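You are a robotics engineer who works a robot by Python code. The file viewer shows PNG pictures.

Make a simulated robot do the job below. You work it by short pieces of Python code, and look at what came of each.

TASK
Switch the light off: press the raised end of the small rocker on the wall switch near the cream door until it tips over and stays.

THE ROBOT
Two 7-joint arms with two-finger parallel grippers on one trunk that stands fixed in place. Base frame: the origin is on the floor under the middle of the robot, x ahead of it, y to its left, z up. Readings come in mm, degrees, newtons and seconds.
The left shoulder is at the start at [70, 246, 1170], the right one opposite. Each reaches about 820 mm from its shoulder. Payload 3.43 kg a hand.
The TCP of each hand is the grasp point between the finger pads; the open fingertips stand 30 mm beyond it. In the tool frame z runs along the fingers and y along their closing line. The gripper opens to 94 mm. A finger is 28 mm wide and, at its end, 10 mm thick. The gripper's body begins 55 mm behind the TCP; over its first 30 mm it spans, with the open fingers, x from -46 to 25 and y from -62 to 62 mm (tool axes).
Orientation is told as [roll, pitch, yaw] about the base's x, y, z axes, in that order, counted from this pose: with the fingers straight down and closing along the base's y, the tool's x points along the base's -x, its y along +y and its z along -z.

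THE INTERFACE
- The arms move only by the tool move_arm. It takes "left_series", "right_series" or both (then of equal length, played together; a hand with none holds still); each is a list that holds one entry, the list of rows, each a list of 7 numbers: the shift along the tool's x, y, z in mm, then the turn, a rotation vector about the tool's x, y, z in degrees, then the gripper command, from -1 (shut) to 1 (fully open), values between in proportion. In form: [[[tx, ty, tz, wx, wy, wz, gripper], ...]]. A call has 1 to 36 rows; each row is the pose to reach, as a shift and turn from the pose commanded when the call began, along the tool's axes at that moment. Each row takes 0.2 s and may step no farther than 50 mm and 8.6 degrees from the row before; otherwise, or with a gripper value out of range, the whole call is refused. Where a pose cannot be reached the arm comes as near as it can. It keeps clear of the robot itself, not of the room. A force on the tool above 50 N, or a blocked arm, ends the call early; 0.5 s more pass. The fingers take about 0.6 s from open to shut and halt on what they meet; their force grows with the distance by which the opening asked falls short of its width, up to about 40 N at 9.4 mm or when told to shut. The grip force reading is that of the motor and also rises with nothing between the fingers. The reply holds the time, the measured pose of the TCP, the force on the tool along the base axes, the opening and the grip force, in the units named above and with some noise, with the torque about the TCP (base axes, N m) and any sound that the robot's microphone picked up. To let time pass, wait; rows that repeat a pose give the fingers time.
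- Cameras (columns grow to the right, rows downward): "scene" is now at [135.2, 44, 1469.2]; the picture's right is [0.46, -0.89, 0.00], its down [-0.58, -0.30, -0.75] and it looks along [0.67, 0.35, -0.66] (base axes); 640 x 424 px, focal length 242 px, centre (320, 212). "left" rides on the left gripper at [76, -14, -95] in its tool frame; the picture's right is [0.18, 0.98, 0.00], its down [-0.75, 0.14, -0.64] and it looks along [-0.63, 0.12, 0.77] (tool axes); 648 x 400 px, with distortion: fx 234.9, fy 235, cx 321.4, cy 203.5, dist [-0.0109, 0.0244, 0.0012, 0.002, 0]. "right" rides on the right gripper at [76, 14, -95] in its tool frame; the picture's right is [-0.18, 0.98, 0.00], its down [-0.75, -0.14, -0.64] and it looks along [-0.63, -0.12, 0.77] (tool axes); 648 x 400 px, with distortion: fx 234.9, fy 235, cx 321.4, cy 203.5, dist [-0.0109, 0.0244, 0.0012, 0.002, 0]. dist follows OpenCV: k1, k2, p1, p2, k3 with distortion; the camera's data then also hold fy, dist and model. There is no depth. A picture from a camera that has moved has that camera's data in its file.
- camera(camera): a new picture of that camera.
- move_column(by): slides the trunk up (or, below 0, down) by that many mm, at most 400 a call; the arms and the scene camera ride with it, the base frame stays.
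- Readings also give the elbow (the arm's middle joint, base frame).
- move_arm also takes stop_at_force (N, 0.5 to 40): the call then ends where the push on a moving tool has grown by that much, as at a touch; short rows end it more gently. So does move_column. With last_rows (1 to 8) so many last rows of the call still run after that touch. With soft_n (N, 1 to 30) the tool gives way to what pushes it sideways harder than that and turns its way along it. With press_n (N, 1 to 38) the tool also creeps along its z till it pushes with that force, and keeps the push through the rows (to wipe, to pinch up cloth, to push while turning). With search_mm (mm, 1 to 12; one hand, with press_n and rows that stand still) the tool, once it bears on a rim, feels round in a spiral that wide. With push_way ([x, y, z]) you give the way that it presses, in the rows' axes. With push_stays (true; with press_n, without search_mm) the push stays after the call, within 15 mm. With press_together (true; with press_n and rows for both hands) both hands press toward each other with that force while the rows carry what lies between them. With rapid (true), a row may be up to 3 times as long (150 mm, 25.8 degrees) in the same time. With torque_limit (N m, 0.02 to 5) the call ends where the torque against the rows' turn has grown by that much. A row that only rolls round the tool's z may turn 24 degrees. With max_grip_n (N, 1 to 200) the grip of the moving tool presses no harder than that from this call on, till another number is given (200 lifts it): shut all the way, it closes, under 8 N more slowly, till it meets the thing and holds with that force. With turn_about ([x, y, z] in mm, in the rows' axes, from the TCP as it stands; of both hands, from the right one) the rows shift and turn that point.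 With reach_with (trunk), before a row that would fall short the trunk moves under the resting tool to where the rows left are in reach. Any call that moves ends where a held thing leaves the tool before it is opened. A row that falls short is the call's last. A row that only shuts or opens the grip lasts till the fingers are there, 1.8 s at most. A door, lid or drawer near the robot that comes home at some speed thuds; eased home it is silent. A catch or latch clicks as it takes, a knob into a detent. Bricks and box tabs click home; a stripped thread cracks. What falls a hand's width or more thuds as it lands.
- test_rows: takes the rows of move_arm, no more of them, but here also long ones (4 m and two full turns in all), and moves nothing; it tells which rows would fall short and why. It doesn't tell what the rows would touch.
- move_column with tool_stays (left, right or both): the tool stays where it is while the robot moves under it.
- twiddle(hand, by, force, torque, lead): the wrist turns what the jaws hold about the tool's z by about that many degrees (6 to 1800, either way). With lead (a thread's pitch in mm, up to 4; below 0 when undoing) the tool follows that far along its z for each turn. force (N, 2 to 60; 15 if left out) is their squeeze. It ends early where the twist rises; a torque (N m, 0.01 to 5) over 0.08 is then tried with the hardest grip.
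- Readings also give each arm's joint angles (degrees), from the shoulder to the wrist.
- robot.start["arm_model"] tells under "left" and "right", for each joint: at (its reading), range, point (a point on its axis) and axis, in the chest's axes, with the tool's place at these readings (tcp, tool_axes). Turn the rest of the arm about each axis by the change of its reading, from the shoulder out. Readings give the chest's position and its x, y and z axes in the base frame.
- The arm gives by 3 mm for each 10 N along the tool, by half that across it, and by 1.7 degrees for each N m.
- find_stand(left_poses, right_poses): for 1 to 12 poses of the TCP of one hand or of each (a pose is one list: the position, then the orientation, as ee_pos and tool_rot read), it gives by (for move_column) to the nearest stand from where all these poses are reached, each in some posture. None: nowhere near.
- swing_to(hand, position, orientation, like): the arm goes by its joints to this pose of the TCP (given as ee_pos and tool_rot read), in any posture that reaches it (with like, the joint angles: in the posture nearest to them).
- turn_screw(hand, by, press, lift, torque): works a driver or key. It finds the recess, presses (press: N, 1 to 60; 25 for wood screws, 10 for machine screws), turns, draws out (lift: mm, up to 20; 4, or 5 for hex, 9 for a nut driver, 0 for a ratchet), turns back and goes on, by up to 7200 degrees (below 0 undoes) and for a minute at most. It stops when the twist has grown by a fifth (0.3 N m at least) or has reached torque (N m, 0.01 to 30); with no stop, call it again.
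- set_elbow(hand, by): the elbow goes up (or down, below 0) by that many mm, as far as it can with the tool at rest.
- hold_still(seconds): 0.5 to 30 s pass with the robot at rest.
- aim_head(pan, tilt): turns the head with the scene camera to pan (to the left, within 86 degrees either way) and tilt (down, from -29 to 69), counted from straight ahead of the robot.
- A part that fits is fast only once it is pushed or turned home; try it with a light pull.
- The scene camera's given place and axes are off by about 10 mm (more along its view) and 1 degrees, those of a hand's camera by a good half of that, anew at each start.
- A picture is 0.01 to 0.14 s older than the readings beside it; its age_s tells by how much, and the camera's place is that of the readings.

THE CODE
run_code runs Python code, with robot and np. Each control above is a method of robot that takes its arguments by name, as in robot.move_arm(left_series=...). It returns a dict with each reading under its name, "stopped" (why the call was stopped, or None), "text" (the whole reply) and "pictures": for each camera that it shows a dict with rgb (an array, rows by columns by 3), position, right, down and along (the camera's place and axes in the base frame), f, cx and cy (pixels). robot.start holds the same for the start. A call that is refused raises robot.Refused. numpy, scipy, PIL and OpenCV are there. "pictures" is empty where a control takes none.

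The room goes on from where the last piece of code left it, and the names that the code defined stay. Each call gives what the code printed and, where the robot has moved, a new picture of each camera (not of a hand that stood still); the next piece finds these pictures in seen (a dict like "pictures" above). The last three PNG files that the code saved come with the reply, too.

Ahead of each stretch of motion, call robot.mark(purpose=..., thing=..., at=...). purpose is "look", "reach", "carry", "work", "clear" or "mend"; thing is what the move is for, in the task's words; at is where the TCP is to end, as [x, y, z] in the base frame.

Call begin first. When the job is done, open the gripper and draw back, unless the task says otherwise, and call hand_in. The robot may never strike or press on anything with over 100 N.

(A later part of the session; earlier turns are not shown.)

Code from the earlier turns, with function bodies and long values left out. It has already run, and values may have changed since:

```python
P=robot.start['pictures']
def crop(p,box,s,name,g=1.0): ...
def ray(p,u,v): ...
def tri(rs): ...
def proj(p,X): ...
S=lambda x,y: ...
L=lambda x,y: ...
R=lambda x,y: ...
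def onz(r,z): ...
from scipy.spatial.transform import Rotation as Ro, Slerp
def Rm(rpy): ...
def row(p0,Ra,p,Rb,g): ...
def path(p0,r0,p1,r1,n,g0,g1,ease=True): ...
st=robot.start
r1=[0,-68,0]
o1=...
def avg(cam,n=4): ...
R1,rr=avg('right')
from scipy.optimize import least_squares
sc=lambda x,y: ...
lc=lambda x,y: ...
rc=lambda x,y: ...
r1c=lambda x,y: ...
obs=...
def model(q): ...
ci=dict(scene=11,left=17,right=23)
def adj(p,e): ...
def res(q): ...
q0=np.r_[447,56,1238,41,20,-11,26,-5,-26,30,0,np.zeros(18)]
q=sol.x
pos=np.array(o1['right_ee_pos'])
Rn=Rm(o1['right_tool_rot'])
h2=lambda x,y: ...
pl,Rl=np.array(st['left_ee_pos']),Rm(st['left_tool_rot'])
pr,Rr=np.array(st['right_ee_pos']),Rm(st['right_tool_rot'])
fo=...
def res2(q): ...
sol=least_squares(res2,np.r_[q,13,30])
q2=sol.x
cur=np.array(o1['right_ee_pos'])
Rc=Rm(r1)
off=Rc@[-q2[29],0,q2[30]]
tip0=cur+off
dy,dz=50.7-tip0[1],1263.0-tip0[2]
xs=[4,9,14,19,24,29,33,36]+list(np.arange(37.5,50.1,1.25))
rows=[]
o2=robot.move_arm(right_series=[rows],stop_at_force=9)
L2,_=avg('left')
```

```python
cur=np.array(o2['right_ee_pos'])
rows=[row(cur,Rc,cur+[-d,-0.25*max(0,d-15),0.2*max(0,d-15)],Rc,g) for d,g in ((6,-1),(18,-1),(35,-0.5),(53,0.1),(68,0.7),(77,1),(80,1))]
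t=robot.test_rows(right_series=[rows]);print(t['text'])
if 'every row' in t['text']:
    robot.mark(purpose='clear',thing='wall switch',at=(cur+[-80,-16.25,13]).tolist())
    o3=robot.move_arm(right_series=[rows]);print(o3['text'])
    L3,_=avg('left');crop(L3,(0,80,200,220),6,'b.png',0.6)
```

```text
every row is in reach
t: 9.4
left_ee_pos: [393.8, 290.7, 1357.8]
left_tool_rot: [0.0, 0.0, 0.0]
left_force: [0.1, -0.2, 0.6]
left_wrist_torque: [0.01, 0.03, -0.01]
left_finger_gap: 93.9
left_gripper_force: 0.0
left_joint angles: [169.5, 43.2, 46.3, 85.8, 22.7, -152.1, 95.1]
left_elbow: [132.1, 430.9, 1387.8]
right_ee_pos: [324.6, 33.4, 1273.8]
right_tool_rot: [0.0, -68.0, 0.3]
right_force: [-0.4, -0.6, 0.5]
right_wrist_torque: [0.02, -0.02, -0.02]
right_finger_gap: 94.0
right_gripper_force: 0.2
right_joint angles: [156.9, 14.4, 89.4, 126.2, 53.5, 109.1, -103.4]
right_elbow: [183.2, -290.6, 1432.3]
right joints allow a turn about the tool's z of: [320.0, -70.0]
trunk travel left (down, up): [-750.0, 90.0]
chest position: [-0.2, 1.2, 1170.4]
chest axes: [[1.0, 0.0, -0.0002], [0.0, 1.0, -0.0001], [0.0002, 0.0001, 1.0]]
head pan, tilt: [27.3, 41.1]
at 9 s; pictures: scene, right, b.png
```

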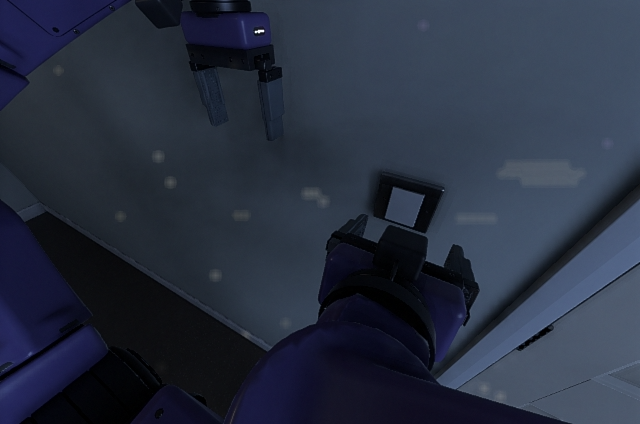

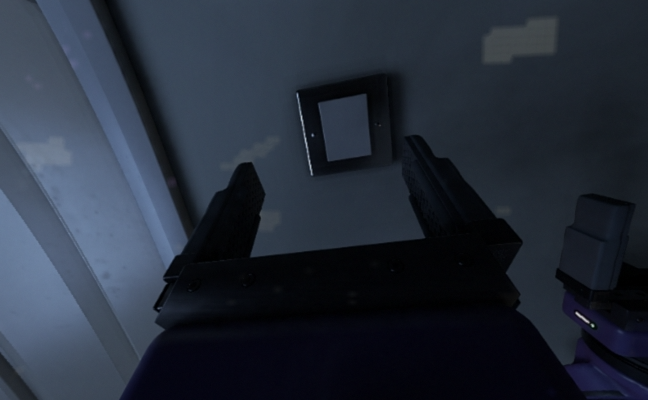

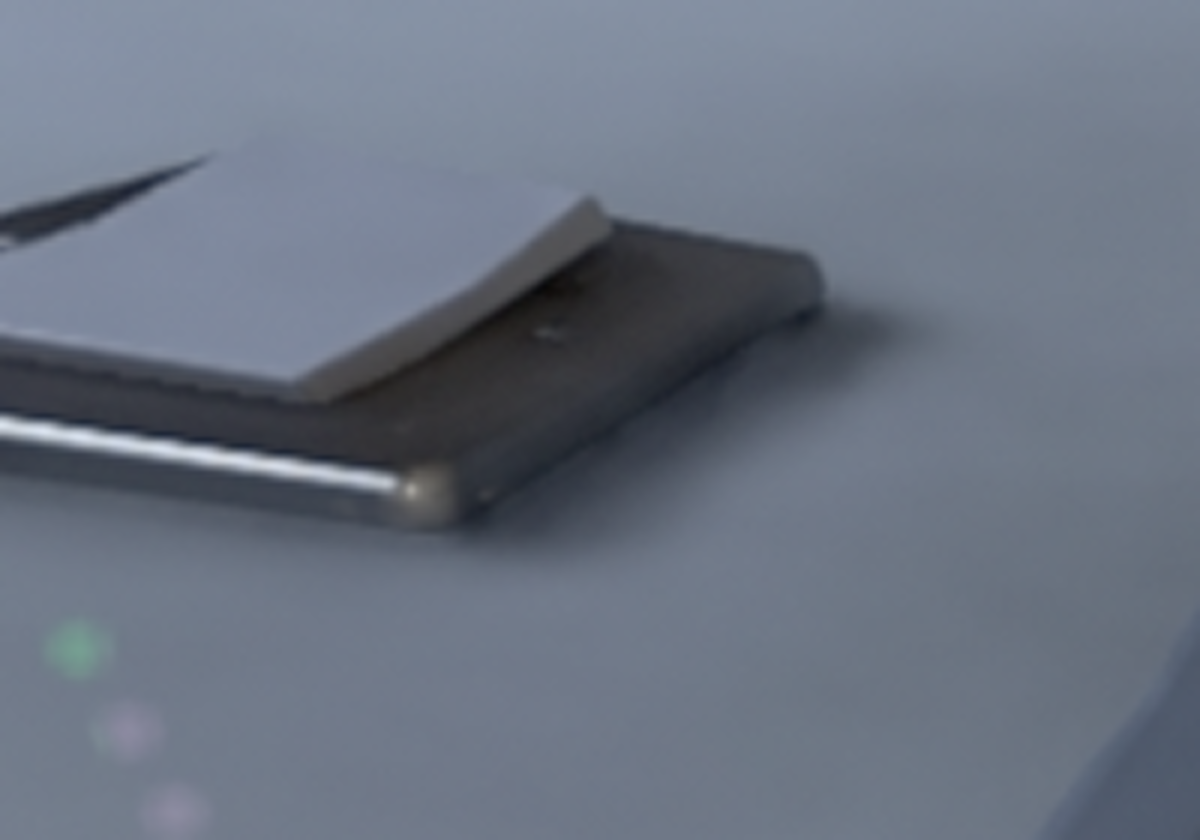

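Request:
hand_in()

```text
Handed in.
```

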